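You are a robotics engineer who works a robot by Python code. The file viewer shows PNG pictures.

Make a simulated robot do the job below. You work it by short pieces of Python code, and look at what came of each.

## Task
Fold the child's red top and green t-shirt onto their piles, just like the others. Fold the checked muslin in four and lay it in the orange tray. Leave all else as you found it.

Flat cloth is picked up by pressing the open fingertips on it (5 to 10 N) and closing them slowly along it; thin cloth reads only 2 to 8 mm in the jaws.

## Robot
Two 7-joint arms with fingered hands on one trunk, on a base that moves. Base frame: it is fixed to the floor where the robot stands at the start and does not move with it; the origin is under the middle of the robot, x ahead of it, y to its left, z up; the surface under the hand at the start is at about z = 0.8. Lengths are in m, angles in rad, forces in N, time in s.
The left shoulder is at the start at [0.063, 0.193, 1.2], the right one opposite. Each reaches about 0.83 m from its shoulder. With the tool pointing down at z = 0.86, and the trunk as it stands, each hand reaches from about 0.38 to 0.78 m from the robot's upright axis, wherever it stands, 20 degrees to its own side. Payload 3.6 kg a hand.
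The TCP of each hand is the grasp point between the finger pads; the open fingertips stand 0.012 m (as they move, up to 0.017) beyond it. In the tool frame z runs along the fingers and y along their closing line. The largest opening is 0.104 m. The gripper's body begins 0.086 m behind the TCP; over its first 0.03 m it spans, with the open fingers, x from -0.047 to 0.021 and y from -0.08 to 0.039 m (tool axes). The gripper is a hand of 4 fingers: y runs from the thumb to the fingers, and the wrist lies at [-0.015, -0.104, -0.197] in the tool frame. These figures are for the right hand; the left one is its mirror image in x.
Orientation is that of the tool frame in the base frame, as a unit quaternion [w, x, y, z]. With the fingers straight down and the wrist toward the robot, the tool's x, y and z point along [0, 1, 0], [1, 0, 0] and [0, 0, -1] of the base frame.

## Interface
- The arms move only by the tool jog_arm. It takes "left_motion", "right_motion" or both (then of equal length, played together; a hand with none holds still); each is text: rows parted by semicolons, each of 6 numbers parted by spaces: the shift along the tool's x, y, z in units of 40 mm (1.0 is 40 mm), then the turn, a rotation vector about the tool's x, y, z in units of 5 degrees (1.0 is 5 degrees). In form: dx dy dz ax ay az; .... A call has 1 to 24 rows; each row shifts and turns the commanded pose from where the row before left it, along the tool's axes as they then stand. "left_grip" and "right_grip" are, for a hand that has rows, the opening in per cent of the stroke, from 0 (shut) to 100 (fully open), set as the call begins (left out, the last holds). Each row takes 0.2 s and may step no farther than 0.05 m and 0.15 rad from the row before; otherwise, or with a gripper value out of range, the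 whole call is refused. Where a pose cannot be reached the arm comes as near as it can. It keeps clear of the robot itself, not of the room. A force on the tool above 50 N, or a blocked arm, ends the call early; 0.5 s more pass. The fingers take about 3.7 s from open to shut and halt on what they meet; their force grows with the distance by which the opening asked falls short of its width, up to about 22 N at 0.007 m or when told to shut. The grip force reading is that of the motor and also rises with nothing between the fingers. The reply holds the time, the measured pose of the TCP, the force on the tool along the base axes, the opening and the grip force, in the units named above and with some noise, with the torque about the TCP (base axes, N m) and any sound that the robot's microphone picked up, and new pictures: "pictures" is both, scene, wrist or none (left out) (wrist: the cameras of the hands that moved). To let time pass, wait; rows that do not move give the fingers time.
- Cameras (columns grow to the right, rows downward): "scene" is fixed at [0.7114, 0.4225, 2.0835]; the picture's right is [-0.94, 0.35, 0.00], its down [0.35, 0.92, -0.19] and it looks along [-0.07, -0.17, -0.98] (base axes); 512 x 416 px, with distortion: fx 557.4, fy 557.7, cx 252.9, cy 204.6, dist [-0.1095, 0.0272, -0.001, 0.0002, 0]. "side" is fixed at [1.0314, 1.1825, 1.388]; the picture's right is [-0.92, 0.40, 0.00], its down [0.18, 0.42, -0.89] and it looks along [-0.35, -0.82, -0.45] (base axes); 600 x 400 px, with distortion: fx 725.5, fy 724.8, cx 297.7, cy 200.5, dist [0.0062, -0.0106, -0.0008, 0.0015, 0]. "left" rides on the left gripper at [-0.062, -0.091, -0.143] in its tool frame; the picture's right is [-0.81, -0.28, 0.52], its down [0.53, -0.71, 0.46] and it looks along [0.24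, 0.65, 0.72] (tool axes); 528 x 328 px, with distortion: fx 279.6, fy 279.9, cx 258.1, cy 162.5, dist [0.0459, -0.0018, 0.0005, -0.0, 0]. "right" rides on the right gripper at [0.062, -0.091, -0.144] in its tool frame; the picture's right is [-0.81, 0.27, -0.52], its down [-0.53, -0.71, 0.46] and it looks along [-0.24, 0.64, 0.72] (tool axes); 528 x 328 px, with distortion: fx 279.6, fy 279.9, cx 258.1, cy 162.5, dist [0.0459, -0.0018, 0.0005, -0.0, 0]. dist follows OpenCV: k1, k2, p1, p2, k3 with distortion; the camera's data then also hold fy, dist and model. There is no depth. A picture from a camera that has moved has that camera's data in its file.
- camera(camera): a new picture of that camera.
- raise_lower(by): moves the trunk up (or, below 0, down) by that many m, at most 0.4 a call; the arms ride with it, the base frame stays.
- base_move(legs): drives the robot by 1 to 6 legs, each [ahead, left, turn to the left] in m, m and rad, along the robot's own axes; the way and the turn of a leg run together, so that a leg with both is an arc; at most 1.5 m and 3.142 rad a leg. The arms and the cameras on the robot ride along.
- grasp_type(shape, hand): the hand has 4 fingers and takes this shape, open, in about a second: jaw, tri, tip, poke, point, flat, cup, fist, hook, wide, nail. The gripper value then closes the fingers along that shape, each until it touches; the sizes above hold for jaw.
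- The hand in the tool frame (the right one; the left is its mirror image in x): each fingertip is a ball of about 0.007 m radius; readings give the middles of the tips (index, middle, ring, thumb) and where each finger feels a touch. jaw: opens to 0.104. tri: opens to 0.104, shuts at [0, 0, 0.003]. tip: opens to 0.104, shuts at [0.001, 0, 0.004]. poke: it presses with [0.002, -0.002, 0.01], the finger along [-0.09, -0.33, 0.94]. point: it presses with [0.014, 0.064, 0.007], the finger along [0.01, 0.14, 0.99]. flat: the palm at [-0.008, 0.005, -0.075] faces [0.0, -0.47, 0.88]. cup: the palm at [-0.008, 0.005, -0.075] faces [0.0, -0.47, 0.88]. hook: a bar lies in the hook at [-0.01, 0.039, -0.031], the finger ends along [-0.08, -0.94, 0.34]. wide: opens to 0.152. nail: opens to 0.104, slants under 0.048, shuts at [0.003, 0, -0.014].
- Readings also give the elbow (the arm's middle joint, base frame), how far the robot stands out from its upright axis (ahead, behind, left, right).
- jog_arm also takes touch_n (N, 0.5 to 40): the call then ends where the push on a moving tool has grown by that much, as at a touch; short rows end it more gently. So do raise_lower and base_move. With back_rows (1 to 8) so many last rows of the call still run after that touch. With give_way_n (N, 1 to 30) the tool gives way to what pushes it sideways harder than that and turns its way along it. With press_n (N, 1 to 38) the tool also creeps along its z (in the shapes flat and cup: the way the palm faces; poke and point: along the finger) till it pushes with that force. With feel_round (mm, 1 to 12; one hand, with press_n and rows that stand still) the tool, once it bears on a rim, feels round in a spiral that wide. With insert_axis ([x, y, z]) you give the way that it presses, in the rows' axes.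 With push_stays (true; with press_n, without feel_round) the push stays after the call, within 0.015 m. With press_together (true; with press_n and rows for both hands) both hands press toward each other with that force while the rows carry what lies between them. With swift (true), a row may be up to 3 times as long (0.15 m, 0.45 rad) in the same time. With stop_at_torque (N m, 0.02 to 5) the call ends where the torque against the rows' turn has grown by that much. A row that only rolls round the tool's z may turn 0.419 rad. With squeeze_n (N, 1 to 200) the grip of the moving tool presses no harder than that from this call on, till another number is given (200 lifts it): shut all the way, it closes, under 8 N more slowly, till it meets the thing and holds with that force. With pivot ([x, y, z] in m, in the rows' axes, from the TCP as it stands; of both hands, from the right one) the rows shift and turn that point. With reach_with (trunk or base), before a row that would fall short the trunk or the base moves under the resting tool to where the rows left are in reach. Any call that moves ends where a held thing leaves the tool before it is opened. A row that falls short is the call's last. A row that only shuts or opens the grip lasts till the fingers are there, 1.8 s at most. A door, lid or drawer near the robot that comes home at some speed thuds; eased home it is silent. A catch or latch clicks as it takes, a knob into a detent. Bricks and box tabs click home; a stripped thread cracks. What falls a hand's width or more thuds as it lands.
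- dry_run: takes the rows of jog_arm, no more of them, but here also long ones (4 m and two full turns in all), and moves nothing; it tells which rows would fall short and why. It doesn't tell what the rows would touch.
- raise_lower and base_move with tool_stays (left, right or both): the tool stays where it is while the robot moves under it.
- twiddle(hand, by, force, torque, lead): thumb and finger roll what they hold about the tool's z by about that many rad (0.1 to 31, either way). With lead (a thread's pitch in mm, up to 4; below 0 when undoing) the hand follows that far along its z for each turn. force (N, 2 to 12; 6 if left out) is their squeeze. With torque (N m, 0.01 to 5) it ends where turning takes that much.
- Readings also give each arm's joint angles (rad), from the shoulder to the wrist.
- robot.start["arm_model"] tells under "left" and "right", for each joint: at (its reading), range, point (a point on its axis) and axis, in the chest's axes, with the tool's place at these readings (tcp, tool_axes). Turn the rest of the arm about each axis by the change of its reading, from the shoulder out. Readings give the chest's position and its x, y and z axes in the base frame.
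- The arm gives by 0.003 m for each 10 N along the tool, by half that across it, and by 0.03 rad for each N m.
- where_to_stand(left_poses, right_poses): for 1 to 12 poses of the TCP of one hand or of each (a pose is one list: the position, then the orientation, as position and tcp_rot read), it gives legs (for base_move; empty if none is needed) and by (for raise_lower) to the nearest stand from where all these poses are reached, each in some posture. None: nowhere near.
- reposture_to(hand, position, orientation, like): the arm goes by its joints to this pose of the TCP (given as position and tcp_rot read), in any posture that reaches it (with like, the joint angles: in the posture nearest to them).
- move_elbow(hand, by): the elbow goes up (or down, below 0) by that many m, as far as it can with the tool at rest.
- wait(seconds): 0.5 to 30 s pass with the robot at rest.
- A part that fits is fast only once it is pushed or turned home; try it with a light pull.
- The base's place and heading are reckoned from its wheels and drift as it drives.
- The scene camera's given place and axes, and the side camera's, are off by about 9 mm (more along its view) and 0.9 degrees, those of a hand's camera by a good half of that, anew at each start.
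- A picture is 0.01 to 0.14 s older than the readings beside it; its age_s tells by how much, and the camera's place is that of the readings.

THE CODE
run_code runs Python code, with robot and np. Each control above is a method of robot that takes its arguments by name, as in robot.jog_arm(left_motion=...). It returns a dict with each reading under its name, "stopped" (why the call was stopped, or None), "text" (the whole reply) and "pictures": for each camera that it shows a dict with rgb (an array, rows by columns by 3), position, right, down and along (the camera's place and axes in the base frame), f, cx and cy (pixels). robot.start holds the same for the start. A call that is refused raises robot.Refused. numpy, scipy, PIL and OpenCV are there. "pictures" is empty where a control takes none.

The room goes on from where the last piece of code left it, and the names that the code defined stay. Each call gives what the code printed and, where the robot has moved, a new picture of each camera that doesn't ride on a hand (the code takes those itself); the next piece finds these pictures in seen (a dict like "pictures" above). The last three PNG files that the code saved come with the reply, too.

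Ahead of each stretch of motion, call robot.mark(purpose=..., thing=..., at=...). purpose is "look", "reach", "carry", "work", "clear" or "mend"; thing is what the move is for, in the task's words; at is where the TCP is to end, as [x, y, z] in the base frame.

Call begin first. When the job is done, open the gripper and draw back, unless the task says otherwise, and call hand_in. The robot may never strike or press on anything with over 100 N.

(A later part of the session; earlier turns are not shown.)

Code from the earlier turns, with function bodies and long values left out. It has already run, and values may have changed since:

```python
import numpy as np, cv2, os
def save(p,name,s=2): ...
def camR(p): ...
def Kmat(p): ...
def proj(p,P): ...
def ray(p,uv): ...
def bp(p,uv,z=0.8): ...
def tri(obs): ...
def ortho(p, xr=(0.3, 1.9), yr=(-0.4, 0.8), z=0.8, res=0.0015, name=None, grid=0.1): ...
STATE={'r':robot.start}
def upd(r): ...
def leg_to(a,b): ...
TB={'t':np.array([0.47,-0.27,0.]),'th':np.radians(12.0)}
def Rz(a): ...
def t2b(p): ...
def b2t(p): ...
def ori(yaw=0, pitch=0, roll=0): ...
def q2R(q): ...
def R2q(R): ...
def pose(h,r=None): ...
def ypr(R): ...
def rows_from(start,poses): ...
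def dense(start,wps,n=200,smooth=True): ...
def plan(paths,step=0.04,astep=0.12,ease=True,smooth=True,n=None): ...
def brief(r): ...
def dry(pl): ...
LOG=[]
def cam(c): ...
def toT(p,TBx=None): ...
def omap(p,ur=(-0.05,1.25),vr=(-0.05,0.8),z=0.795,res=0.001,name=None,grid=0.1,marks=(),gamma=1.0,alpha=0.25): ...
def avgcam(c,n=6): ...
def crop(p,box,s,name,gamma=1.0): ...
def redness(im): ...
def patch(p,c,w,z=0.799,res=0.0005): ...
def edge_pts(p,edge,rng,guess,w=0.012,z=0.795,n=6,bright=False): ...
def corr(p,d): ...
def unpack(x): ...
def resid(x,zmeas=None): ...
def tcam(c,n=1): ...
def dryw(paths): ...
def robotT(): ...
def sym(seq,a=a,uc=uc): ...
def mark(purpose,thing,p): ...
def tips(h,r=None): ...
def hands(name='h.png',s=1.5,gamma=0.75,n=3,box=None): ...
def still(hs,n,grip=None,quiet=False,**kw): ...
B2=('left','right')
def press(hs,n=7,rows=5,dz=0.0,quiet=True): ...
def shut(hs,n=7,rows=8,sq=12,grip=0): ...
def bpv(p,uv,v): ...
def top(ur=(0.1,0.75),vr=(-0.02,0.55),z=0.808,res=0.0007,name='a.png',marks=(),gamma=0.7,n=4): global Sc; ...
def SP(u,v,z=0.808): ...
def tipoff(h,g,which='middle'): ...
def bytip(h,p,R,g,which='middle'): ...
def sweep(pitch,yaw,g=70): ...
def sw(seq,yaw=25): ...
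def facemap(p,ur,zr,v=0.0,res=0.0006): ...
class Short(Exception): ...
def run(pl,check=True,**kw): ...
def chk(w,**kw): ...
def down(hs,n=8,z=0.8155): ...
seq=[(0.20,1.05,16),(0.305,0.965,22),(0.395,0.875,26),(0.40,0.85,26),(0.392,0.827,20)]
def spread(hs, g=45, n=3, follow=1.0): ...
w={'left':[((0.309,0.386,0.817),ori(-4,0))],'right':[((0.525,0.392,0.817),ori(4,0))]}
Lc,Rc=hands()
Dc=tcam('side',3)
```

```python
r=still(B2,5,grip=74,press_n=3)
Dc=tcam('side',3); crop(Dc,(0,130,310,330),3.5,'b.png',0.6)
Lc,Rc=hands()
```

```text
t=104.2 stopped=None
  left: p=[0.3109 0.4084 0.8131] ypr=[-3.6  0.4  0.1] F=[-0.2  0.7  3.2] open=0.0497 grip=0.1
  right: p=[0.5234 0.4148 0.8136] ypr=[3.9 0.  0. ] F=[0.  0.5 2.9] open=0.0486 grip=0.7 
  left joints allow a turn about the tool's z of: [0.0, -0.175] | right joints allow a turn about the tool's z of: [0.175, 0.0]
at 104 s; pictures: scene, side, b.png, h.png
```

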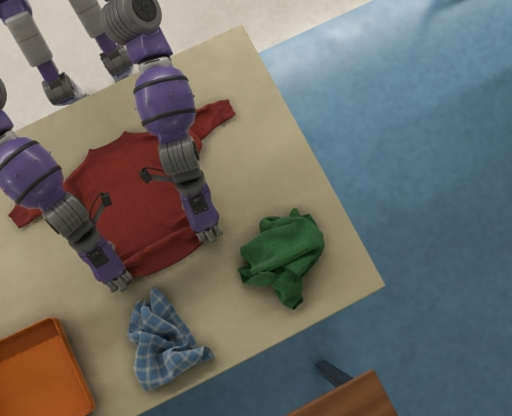

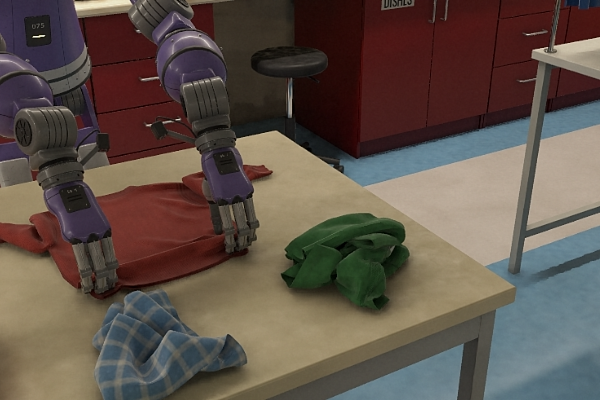

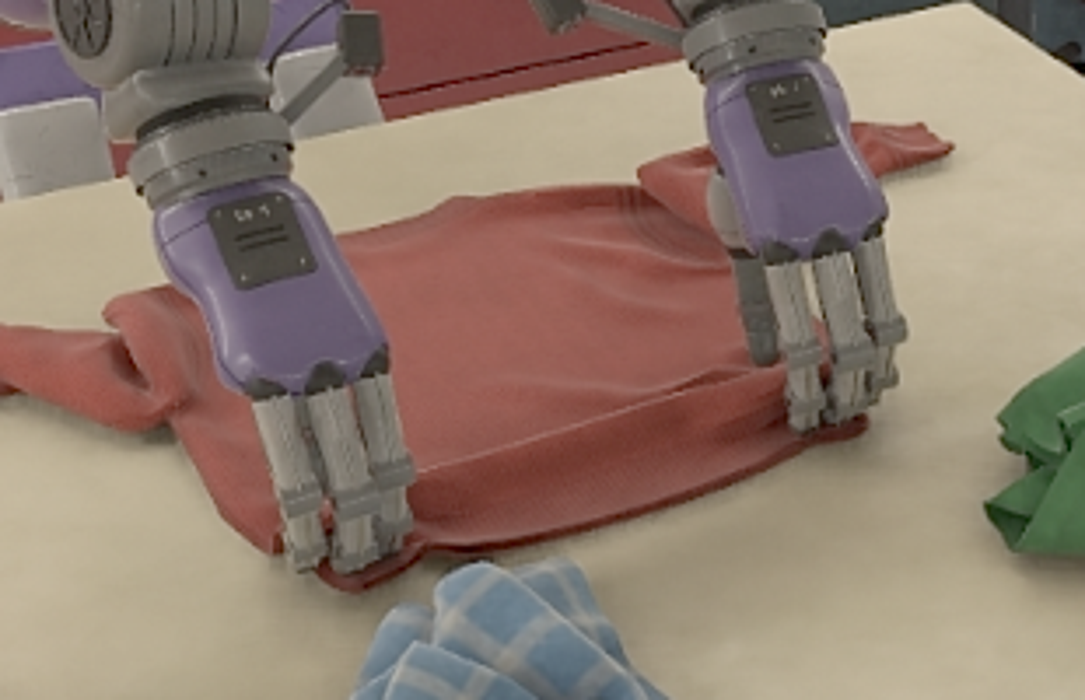

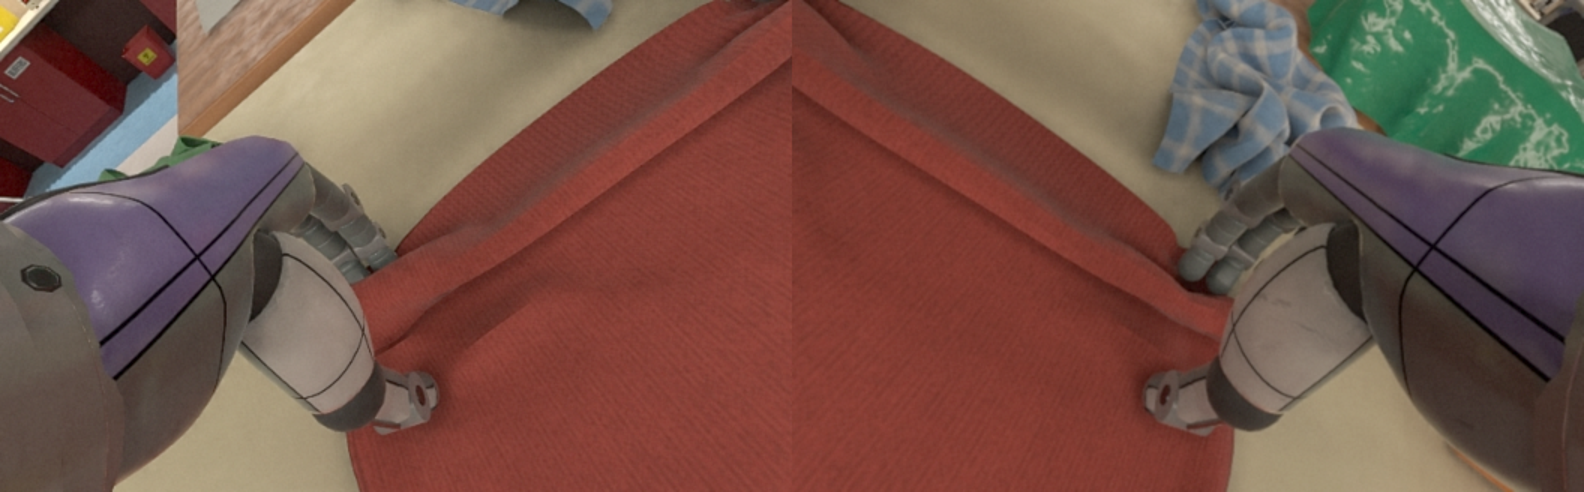

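```python
print(LOG[-1]); print('-----'); print('\n'.join(l for l in LOG[-2].split('\n') if 'finger' in l or 'open' in l or 'force' in l))
```

```text
time: 104.2
left_position: [0.6888, 0.2021, 0.8131]
left_tcp_rot: [-0.001, -0.077, 0.997, 0.003]
left_contact_force: [-0.3, 0.6, 3.2]
left_mean force: [-0.12, 0.13, 3.23]
left_ft_torque: [0.07, 0.02, 0.02]
left_opening: 0.0497
left_grip_force: 0.1
left_shape: jaw
left_fingertips: [[-0.006, 0.0325, 0.0038], [0.0108, 0.0315, 0.0042], [0.0286, 0.0286, 0.001], [-0.0011, -0.0299, 0.0021]]
left_joint angles: [1.607, -0.019, -0.871, 0.26, 0.672, -0.698, 0.202]
left_elbow: [0.717, -0.18, 1.095]
right_position: [0.895, 0.2541, 0.8136]
right_tcp_rot: [0.0, -0.142, 0.99, 0.0]
right_contact_force: [-0.1, 0.5, 2.9]
right_mean force: [0.11, 0.33, 3.75]
right_ft_torque: [-0.01, 0.02, 0.03]
right_opening: 0.0486
right_grip_force: 0.7
right_shape: jaw
right_fingertips: [[0.0057, 0.0306, 0.0038], [-0.0105, 0.0331, 0.0037], [-0.0275, 0.0268, 0.0], [-0.0001, -0.0293, 0.0027]]
right_joint angles: [1.644, 0.037, -1.244, 0.3, 0.96, -0.684, 0.333]
right_elbow: [1.047, -0.096, 1.096]
left joints allow a turn about the tool's z of: [0.0, -0.175]
right joints allow a turn about the tool's z of: [0.175, 0.0]
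trunk travel left (down, up): [-0.432, 0.104]
robot x, y, heading: [0.9585, -0.4893, 1.817]
stands out: [0.8, 0.26, 0.26, 0.26]
chest position: [0.9517, -0.4429, 1.2088]
chest axes: [[-0.2183, 0.8773, -0.4274], [-0.9704, -0.2414, 0.0], [-0.1032, 0.4147, 0.9041]]
-----
left_contact_force: [-0.2, -1.0, 3.4]
left_opening: 0.0505
left_grip_force: 0.1
left_fingertips: [[-0.0062, 0.032, 0.0041], [0.0108, 0.0315, 0.0042], [0.0274, 0.0324, 0.0003], [-0.0008, -0.0332, 0.0031]]
right_contact_force: [0.6, -0.6, 3.7]
right_opening: 0.0497
right_grip_force: 0.1
right_fingertips: [[0.0061, 0.0321, 0.004], [-0.0112, 0.0312, 0.0036], [-0.027, 0.0313, -0.0003], [0.0002, -0.0336, 0.0038]]
at 104 s; pictures: none, as the robot has not moved
```

```python
w={'left':[((0.31,0.405,0.86),ori(-4,3)),((0.22,0.35,0.91),ori(0,5)),((0.12,0.27,0.92),ori(5,3))],
   'right':[((0.524,0.412,0.86),ori(4,3)),((0.62,0.35,0.91),ori(0,5)),((0.72,0.27,0.92),ori(-5,3))]}
mark('clear','red top',w['right'][-1][0])
r=run(plan(w,step=0.03),grip={'left':46,'right':46})
top(ur=(0.05,0.8),res=0.0007); Dc=tcam('side',3); crop(Dc,(0,130,310,330),3.5,'b.png',0.6); Lc,Rc=hands()
```

```text
t=105.3 stopped=stopped in row 3 (left hand): the held thing left the tool; the commanded pose is now the measured one
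  left: p=[0.304  0.4007 0.8655] ypr=[-3.5  2.9 -0.1] F=[0.  0.1 0.1] open=0.047 grip=0.0
  right: p=[0.5302 0.4087 0.8651] ypr=[3.3 2.7 0.2] F=[ 0.1  0.2 -0.4] open=0.0483 grip=0.0 
  left joints allow a turn about the tool's z of: [0.524, -0.698] | right joints allow a turn about the tool's z of: [0.698, -0.524] | stopped in row 3 (left hand): the held thing left the tool; the commanded pose is now the measured one
Traceback (most recent call last):
  File "code43", line 5, in <module>
    r=run(plan(w,step=0.03),grip={'left':46,'right':46})
  File "code32", line 20, in run
    raise Short('stopped')
Short: stopped
at 105 s; pictures: scene, side
```

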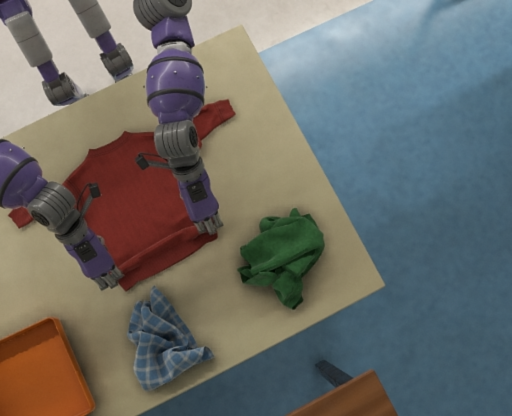

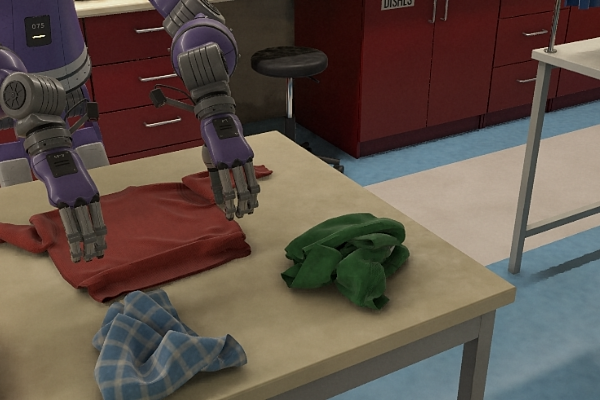

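```python
w={'left':[((0.22,0.35,0.91),ori(0,5)),((0.12,0.27,0.92),ori(5,3))],
   'right':[((0.62,0.35,0.91),ori(0,5)),((0.72,0.27,0.92),ori(-5,3))]}
r=run(plan(w,step=0.035))
top(ur=(0.05,0.8),res=0.0007); Dc=tcam('side',3); crop(Dc,(0,130,310,330),3.5,'b.png',0.6); Lc,Rc=hands()
```

```text
t=107.5 stopped=None
  left: p=[0.1199 0.2695 0.9205] ypr=[4.7 3.4 0.1] F=[-0.1  0.1  0. ] open=0.047 grip=0.0
  right: p=[0.7199 0.2698 0.9201] ypr=[-5.   3.   0.3] F=[ 0.2  0.1 -0.4] open=0.0483 grip=0.1 
  left joints allow a turn about the tool's z of: [1.745, -2.269] | right joints allow a turn about the tool's z of: [2.443, -1.92]
at 107 s; pictures: scene, side, a.png, b.png, h.png
```

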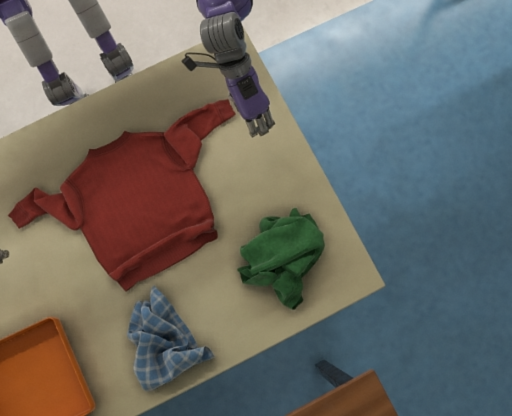

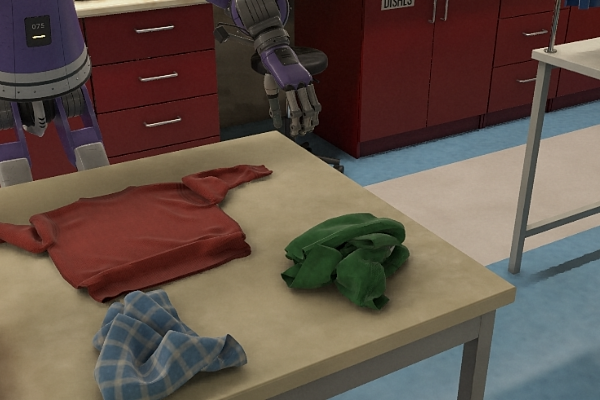

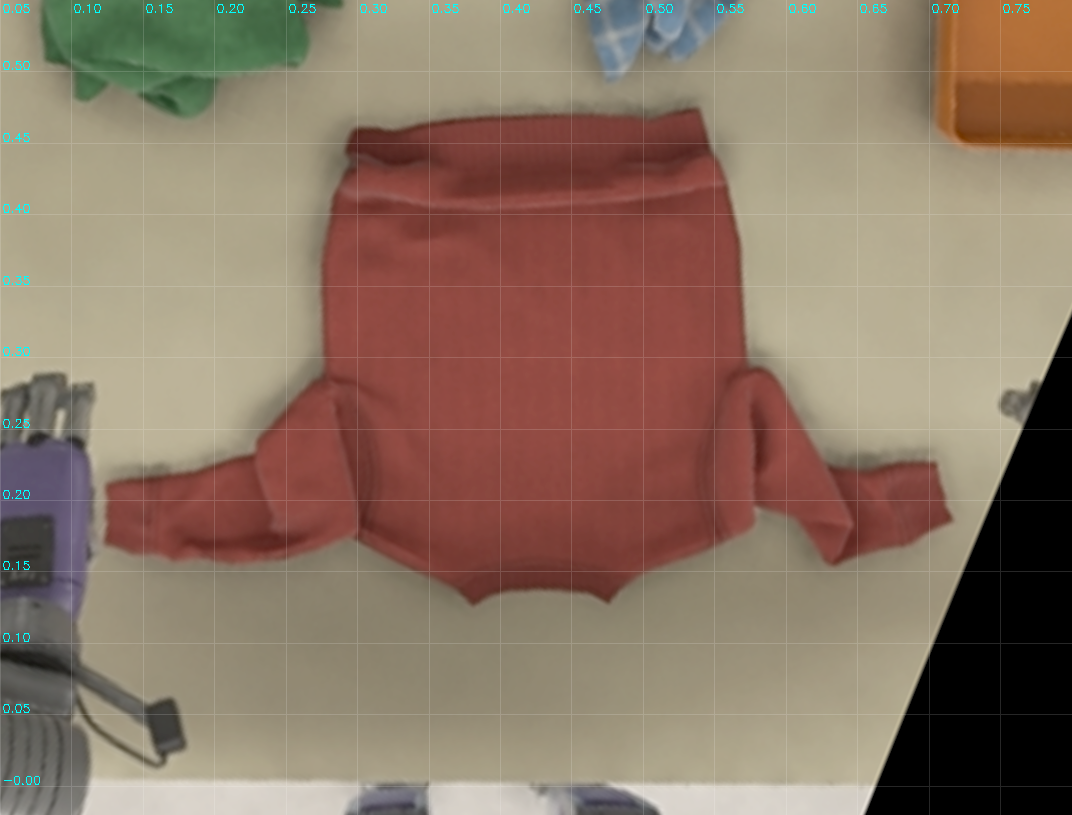

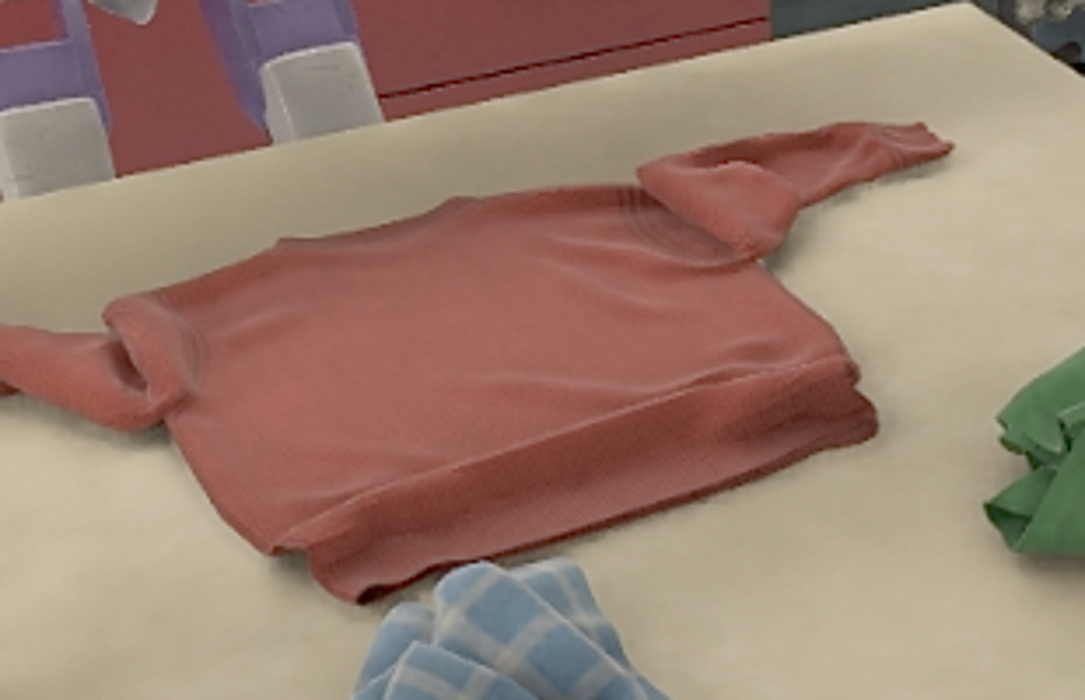

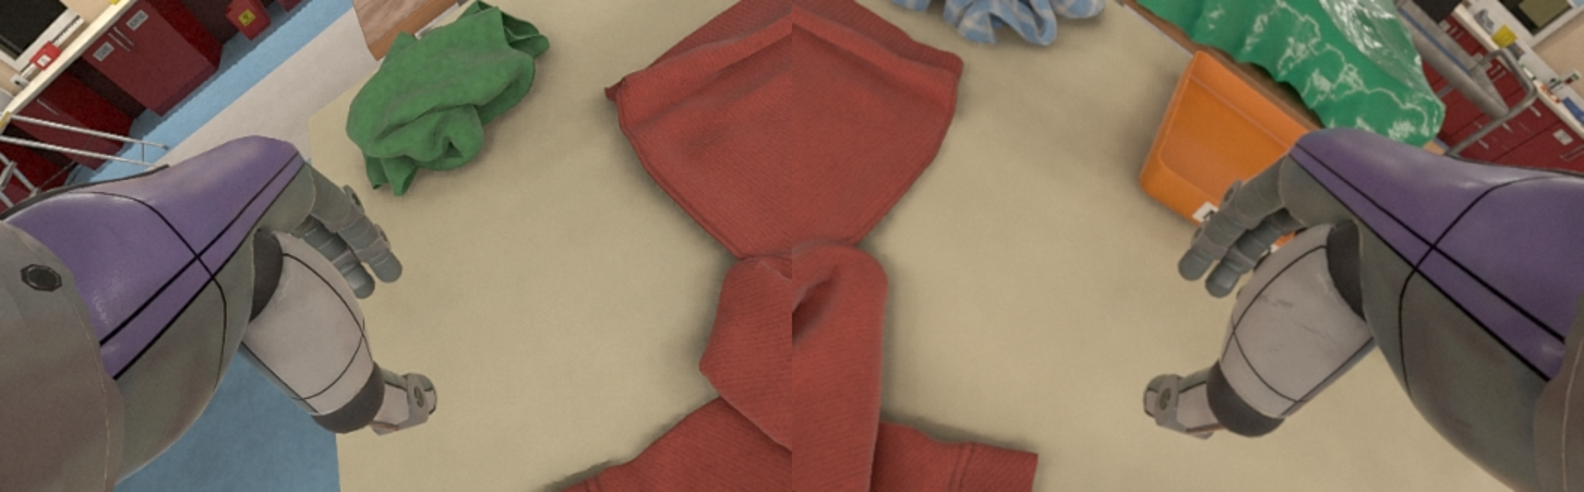

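```python
def chest(r=None):
    r=r or STATE['r']; c=b2t(r['chest position']); A=Rz(-TB['th']).apply(np.array(r['chest axes']))
    sh={h:c+np.array([0.02,s*0.1926,0])@A for h,s in(('left',1),('right',-1))}
    return c,np.degrees(np.arcsin(-A[0][2])),sh
print(chest())
mark('reach','red top',(0.41,0.452,0.815))
r=upd(robot.raise_lower(by=-0.1,tool_stays='both')); brief(r); print(chest(),r['trunk travel left (down, up)'],r['stands out'])
```

```text
(array([ 0.4289, -0.2774,  1.2082]), np.float64(25.3850871327343), {'left': array([ 0.2359, -0.2645,  1.1996]), 'right': array([ 0.621 , -0.2541,  1.1996])})
t=109.7 stopped=None
  left: p=[0.12   0.2697 0.9207] ypr=[4.7 3.3 0.1] F=[ 0.2 -0.1  0.1] open=0.047 grip=0.0
  right: p=[0.7199 0.2695 0.9204] ypr=[-5.   3.   0.1] F=[-0.1  0.2 -0.2] open=0.0483 grip=0.0
(array([ 0.4283, -0.2578,  1.1116]), np.float64(32.60198695424648), {'left': array([ 0.2353, -0.2461,  1.1008]), 'right': array([ 0.6204, -0.2358,  1.1008])}) [-0.332, 0.205] [0.66, 0.28, 0.51, 0.54]
at 110 s; pictures: scene, side
```

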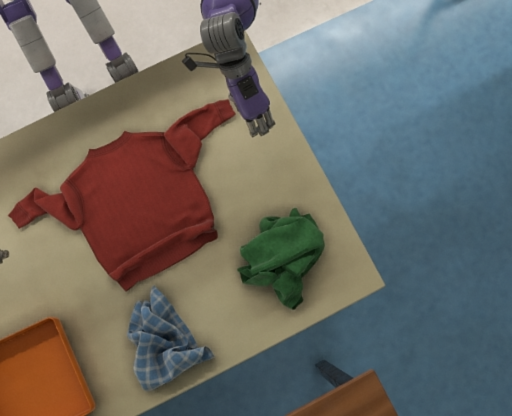

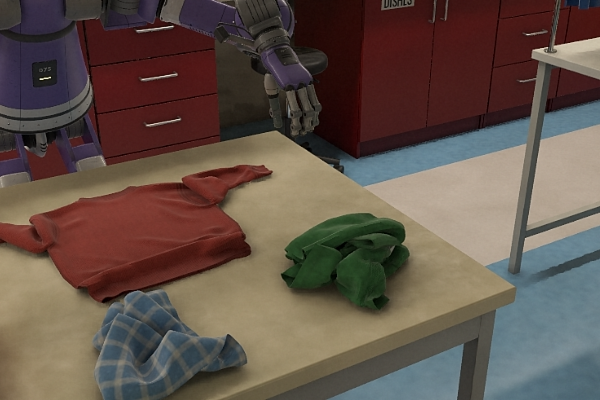

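```python
_brief=brief
def brief(r):
    _brief(r); print('  elbows',np.round(b2t(r['left_elbow']),3),np.round(b2t(r['right_elbow']),3),'trunk',r['trunk travel left (down, up)'])
w={'left':[((0.30,0.40,0.89),ori(-8,14)),((0.405,0.461,0.85),ori(-15,20)),((0.408,0.463,0.823),ori(-15,20))],
   'right':[((0.54,0.20,0.89),ori(35,2)),((0.432,0.175,0.85),ori(62,0)),((0.43,0.175,0.82),ori(65,0))]}
mark('mend','red top',w['right'][-1][0])
r=run(plan(w,step=0.035),grip={'left':13})
print(tips('left'))
r=down(B2,n=4,z=0.817)
Lc,Rc=hands()
```

```text
t=112.7 stopped=None
  left: p=[0.4074 0.464  0.8223] ypr=[-14.5  19.8  -0.3] F=[-0.4 -0.2 -0.1] open=0.0124 grip=0.1
  right: p=[0.4297 0.1759 0.8182] ypr=[64.9 -0.1 -0.2] F=[ 0.4 -0.1 -0.3] open=0.0483 grip=0.0 
  left joints allow a turn about the tool's z of: [0.175, -0.873] | right joints allow a turn about the tool's z of: [1.571, -1.92]
  elbows [0.236 0.042 0.977] [0.784 0.009 0.993] trunk [-0.332, 0.205]
[[0.4164 0.4767 0.8233]
 [0.401  0.4805 0.8235]
 [0.3841 0.4833 0.8267]
 [0.4044 0.4517 0.8144]]
press left p [0.4085 0.4662 0.8163] F [-0.3  0.2  2.8] centre of load (tool) [-0.006  0.013  0.005] None
press right p [0.4294 0.1755 0.814 ] F [0.3 0.1 5.9] centre of load (tool) [ 0.007  0.005 -0.   ] None
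at 114 s; pictures: scene, side, h.png
```

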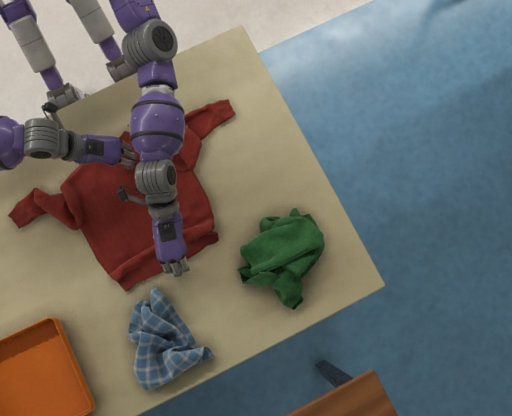

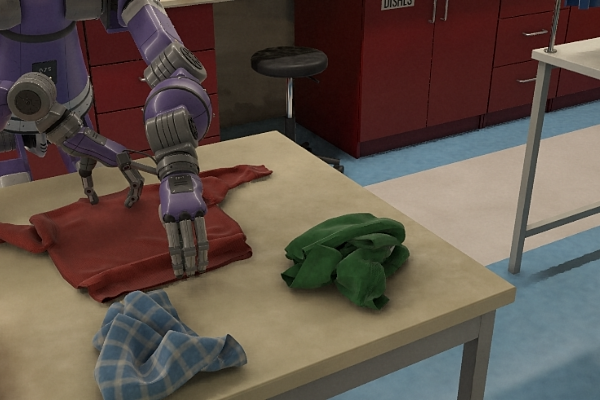

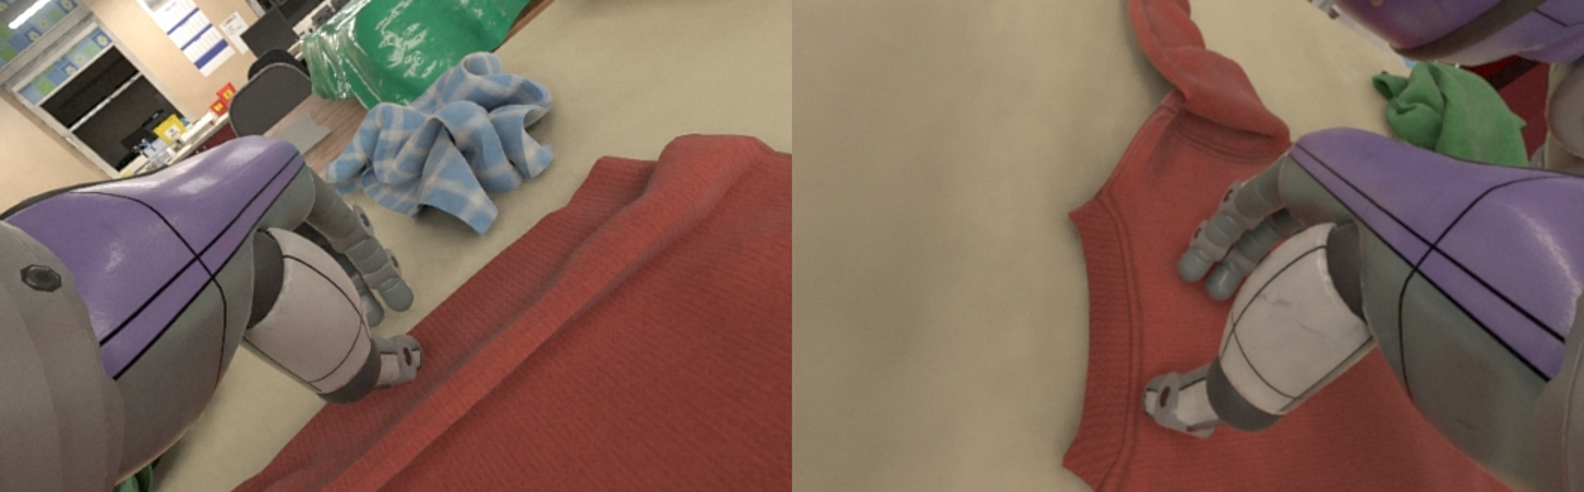

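```python
p,R=pose('right')
r=run(plan({'right':[(p+[0,-0.042,0],R)]},step=0.008),press_n=3,push_stays=True)
Lc,Rc=hands(); Dc=tcam('side',3); crop(Dc,(0,130,310,330),3.5,'b.png',0.6)
```

```text
t=116.1 stopped=None
  left: p=[0.409  0.4668 0.8175] ypr=[-14.5  20.   -0.2] F=[-0.5 -1.   6.4] open=0.0143 grip=0.1
  right: p=[0.4298 0.1346 0.8142] ypr=[64.7  0.2 -0.5] F=[0.1 2.4 3.6] open=0.047 grip=0.1 
  right joints allow a turn about the tool's z of: [1.745, -1.92]
  elbows [0.243 0.043 0.98 ] [ 0.799 -0.004  0.985] trunk [-0.332, 0.205]
at 116 s; pictures: scene, side, h.png, b.png
```

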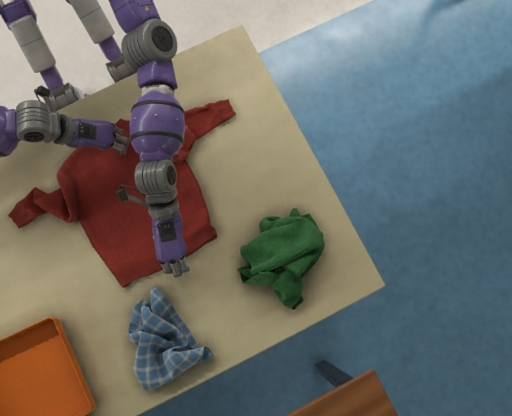

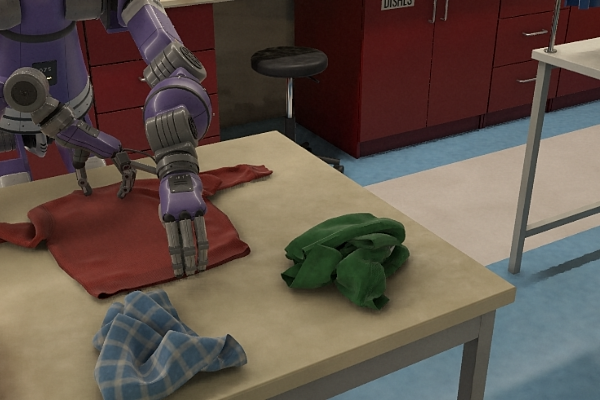

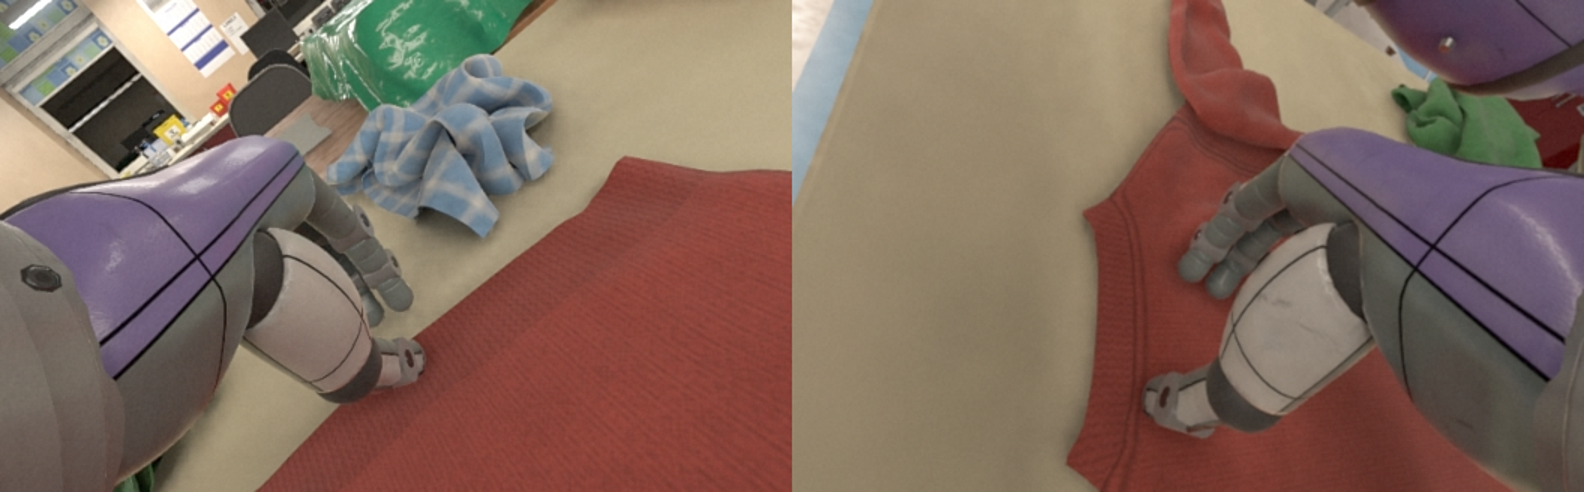

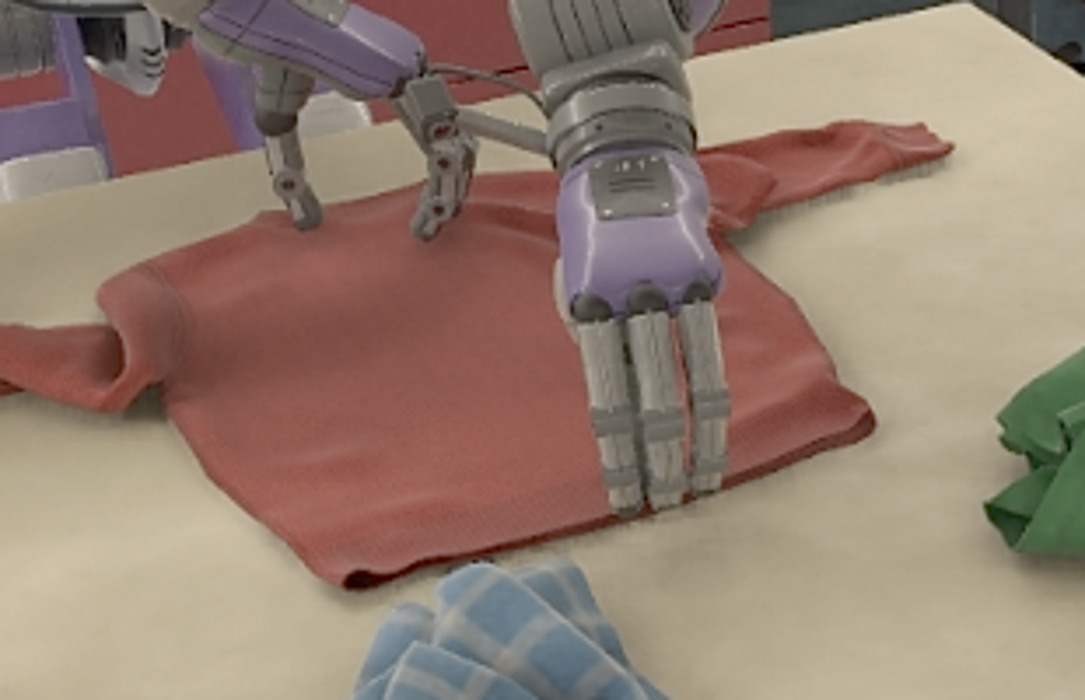

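```python
w={'left':[((0.40,0.455,0.87),ori(-15,18)),((0.22,0.40,0.93),ori(-20,10)),((-0.02,0.34,0.94),ori(-25,5))]}
mark('clear','red top',w['left'][-1][0])
r=run(plan(w,step=0.04),grip={'left':34},quiet=True)
p,R=pose('right')
mark('work','red top',p+[0,-0.07,0])
r=run(plan({'right':[(p+[0,-0.07,0],R)]},step=0.012),press_n=3)
top(ur=(0.05,0.8),res=0.0007);
```

```text
t=121.5 stopped=None
  left: p=[-0.0213  0.3413  0.9383] ypr=[-25.2   4.9   0.1] F=[-0.3  0.2 -0.1] open=0.0356 grip=0.1
  right: p=[0.4304 0.0639 0.8139] ypr=[64.8  0.1 -0.4] F=[0.2 1.3 3.5] open=0.0475 grip=0.0 
  right joints allow a turn about the tool's z of: [2.094, -3.665]
  elbows [ 0.023 -0.02   1.054] [ 0.813 -0.023  0.974] trunk [-0.331, 0.205]
at 122 s; pictures: scene, side, a.png
```

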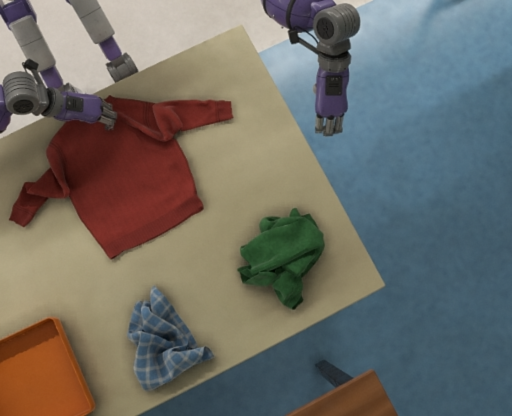

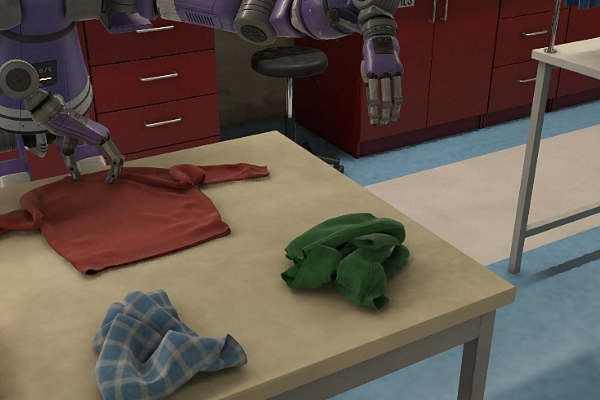

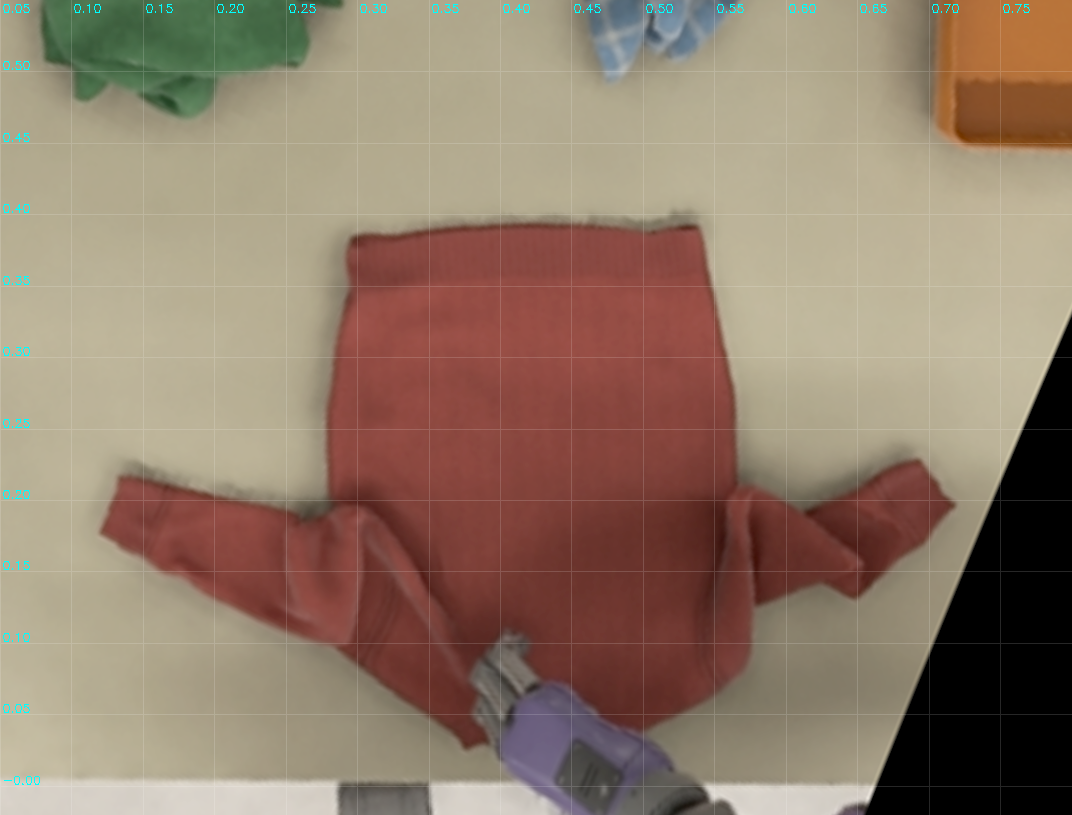

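```python
p,R=pose('right')
w={'left':[((0.01,0.315,0.93),ori(-24,4)),((0.12,0.21,0.88),ori(-19,1)),((0.154,0.188,0.845),ori(-17,0)),((0.154,0.188,0.82),ori(-17,0))],
   'right':[(p+[0.005,0.008,0.05],ori(63,0)),((0.61,0.16,0.885),ori(47,0)),((0.684,0.194,0.85),ori(41,0)),((0.684,0.194,0.823),ori(41,0))]}
mark('reach','red top',(0.154,0.188,0.813))
r=run(plan(w,step=0.035),grip={'left':48,'right':48})
r=down(B2); r=shut(B2,8,rows=8,sq=12)
Lc,Rc=hands(box=(100,100,380,328),s=2.7)
```

```text
t=124.4 stopped=None
  left: p=[0.1545 0.1879 0.8206] ypr=[-17.4  -0.1   0.1] F=[-0.2  0.1  0.3] open=0.0489 grip=0.1
  right: p=[0.684  0.1934 0.8207] ypr=[41.3 -0.3  0.2] F=[ 0.2  0.2 -0.2] open=0.0494 grip=0.1 
  left joints allow a turn about the tool's z of: [3.316, -2.443] | right joints allow a turn about the tool's z of: [2.793, -2.967]
  elbows [-0.036 -0.153  0.974] [ 0.907 -0.125  1.041] trunk [-0.331, 0.205]
press left p [0.1544 0.1878 0.8114] F [ 0.7 -0.7  7.5] centre of load (tool) [-0.005 -0.015  0.002] None
press right p [0.6836 0.1939 0.813 ] F [ 1.5 -1.3  8.8] centre of load (tool) [ 0.008  0.035 -0.007] None
shut left p [0.1542 0.1874 0.8125] open 0.0 grip 11.8 F [0.8, -1.6, 8.3] tips [[-0.0052, 0.0028, 0.0037], [0.0126, 0.0006, 0.0044], [0.0283, 0.0005, 0.0007], [0.0017, -0.0138, 0.0048]] None
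shut right p [0.6834 0.1944 0.8136] open 0.0 grip 12.2 F [-1.2, 0.5, 7.9] tips [[0.006, 0.0046, 0.004], [-0.0115, 0.0013, 0.0054], [-0.0269, 0.0003, 0.0005], [0.0003, -0.0115, 0.0037]] None
at 130 s; pictures: scene, side, h.png
```

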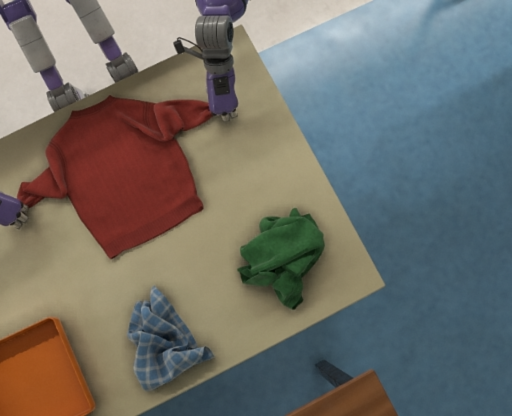

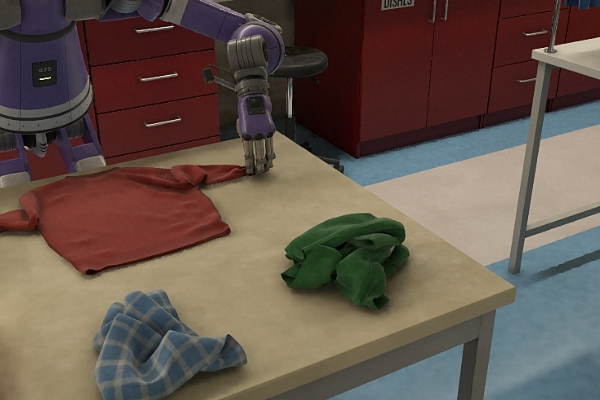

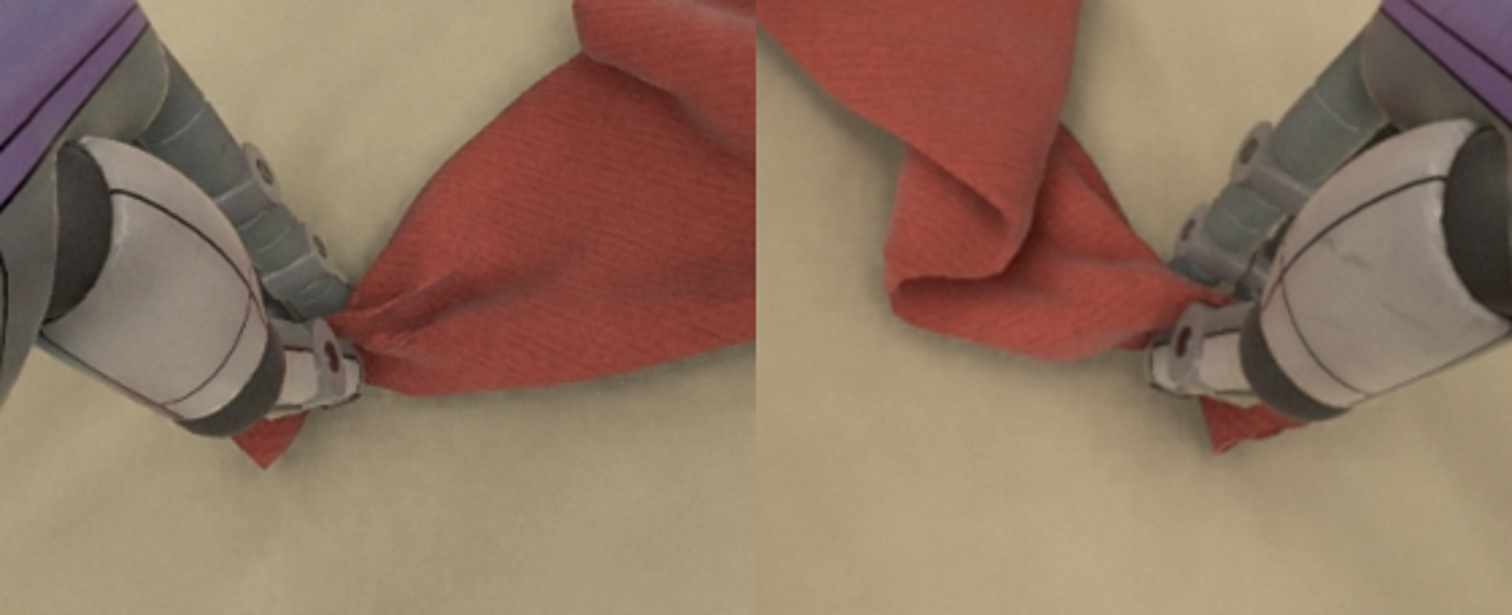

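```python
w={'left':[((0.14,0.198,0.85),ori(-20,0)),((0.085,0.235,0.87),ori(-32,0)),((0.06,0.25,0.84),ori(-38,0))],
   'right':[((0.70,0.203,0.85),ori(40,0)),((0.755,0.238,0.87),ori(38,0)),((0.782,0.25,0.84),ori(36,0))]}
mark('work','red top',w['left'][-1][0])
r=run(plan(w,step=0.018))
top(ur=(0.05,0.8),res=0.0007);
```

```text
t=132.6 stopped=None
  left: p=[0.0605 0.2501 0.836 ] ypr=[-37.8   0.1  -0.1] F=[ 0.3 -0.1  0.1] open=0.0 grip=11.4
  right: p=[0.7824 0.2495 0.8341] ypr=[35.9 -0.4 -0.1] F=[ 0.   0.  -0.4] open=0.0 grip=11.6 
  left joints allow a turn about the tool's z of: [1.047, -3.316] | right joints allow a turn about the tool's z of: [3.491, -1.396]
  elbows [-0.021 -0.108  0.983] [ 0.901 -0.111  1.038] trunk [-0.331, 0.205]
at 133 s; pictures: scene, side, a.png
```

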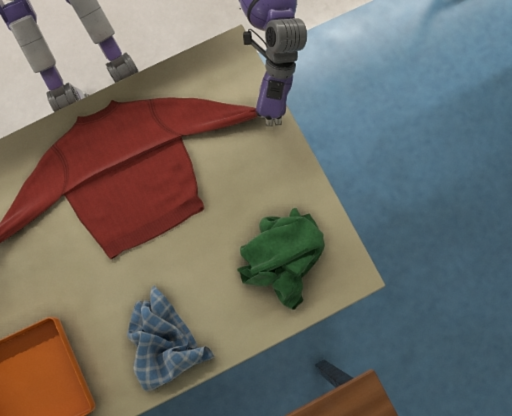

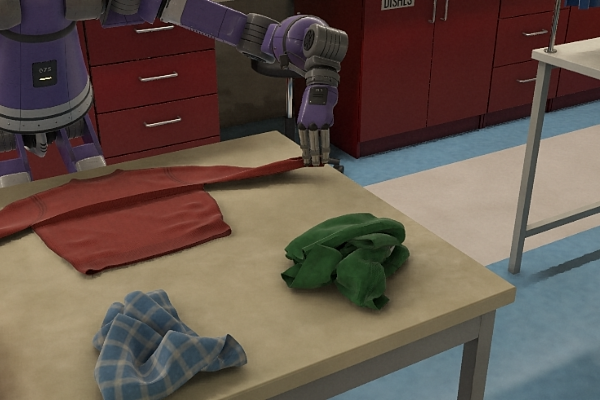

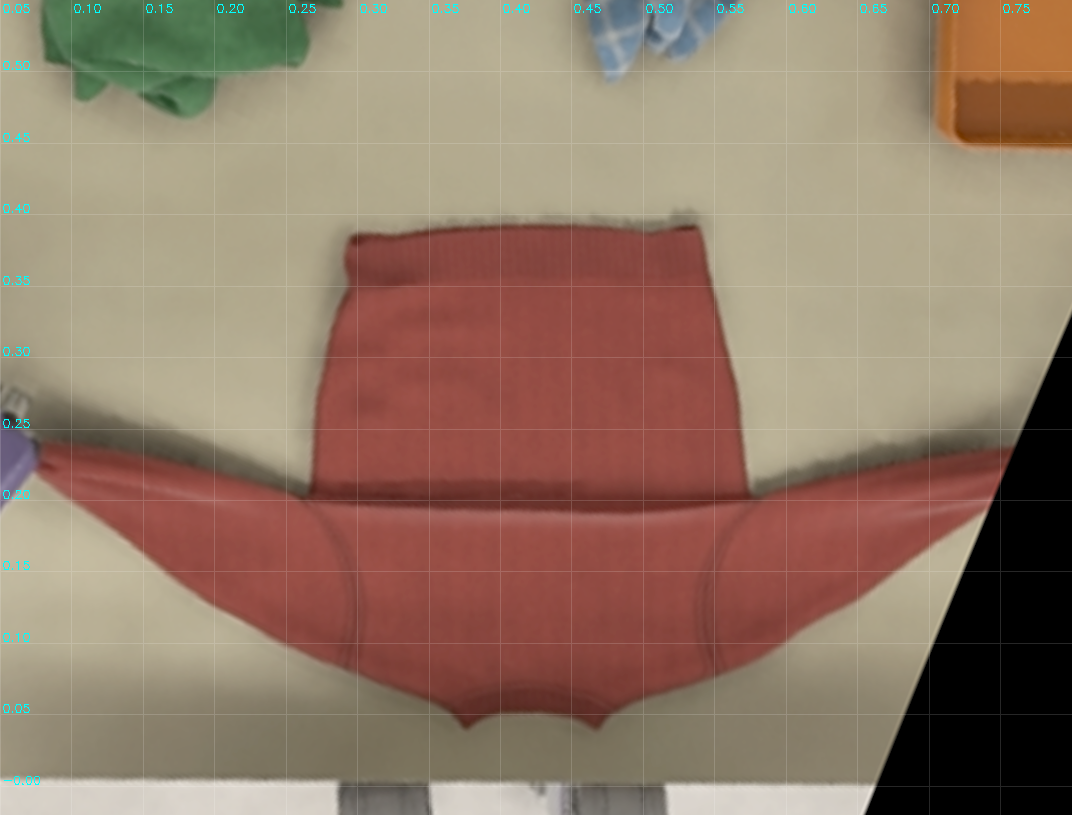

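```python
w={'left':[((0.053,0.19,0.835),ori(-25,0)),((0.060,0.135,0.83),ori(-12,0))],
   'right':[((0.789,0.19,0.835),ori(25,0)),((0.782,0.135,0.83),ori(12,0))]}
mark('work','red top',w['left'][-1][0])
r=run(plan(w,step=0.018))
top(ur=(0.05,0.8),res=0.0007);
```

```text
t=134.8 stopped=None
  left: p=[0.0596 0.1351 0.8307] ypr=[-11.9  -0.2  -0.1] F=[0.1 0.2 0. ] open=0.0 grip=11.7
  right: p=[0.7817 0.1347 0.8308] ypr=[11.9  0.   0.2] F=[-0.1  0.3 -0.3] open=0.0 grip=11.8 
  left joints allow a turn about the tool's z of: [3.142, -2.443] | right joints allow a turn about the tool's z of: [2.443, -3.316]
  elbows [-0.077 -0.226  1.095] [ 0.933 -0.217  1.111] trunk [-0.331, 0.205]
at 135 s; pictures: scene, side, a.png
```

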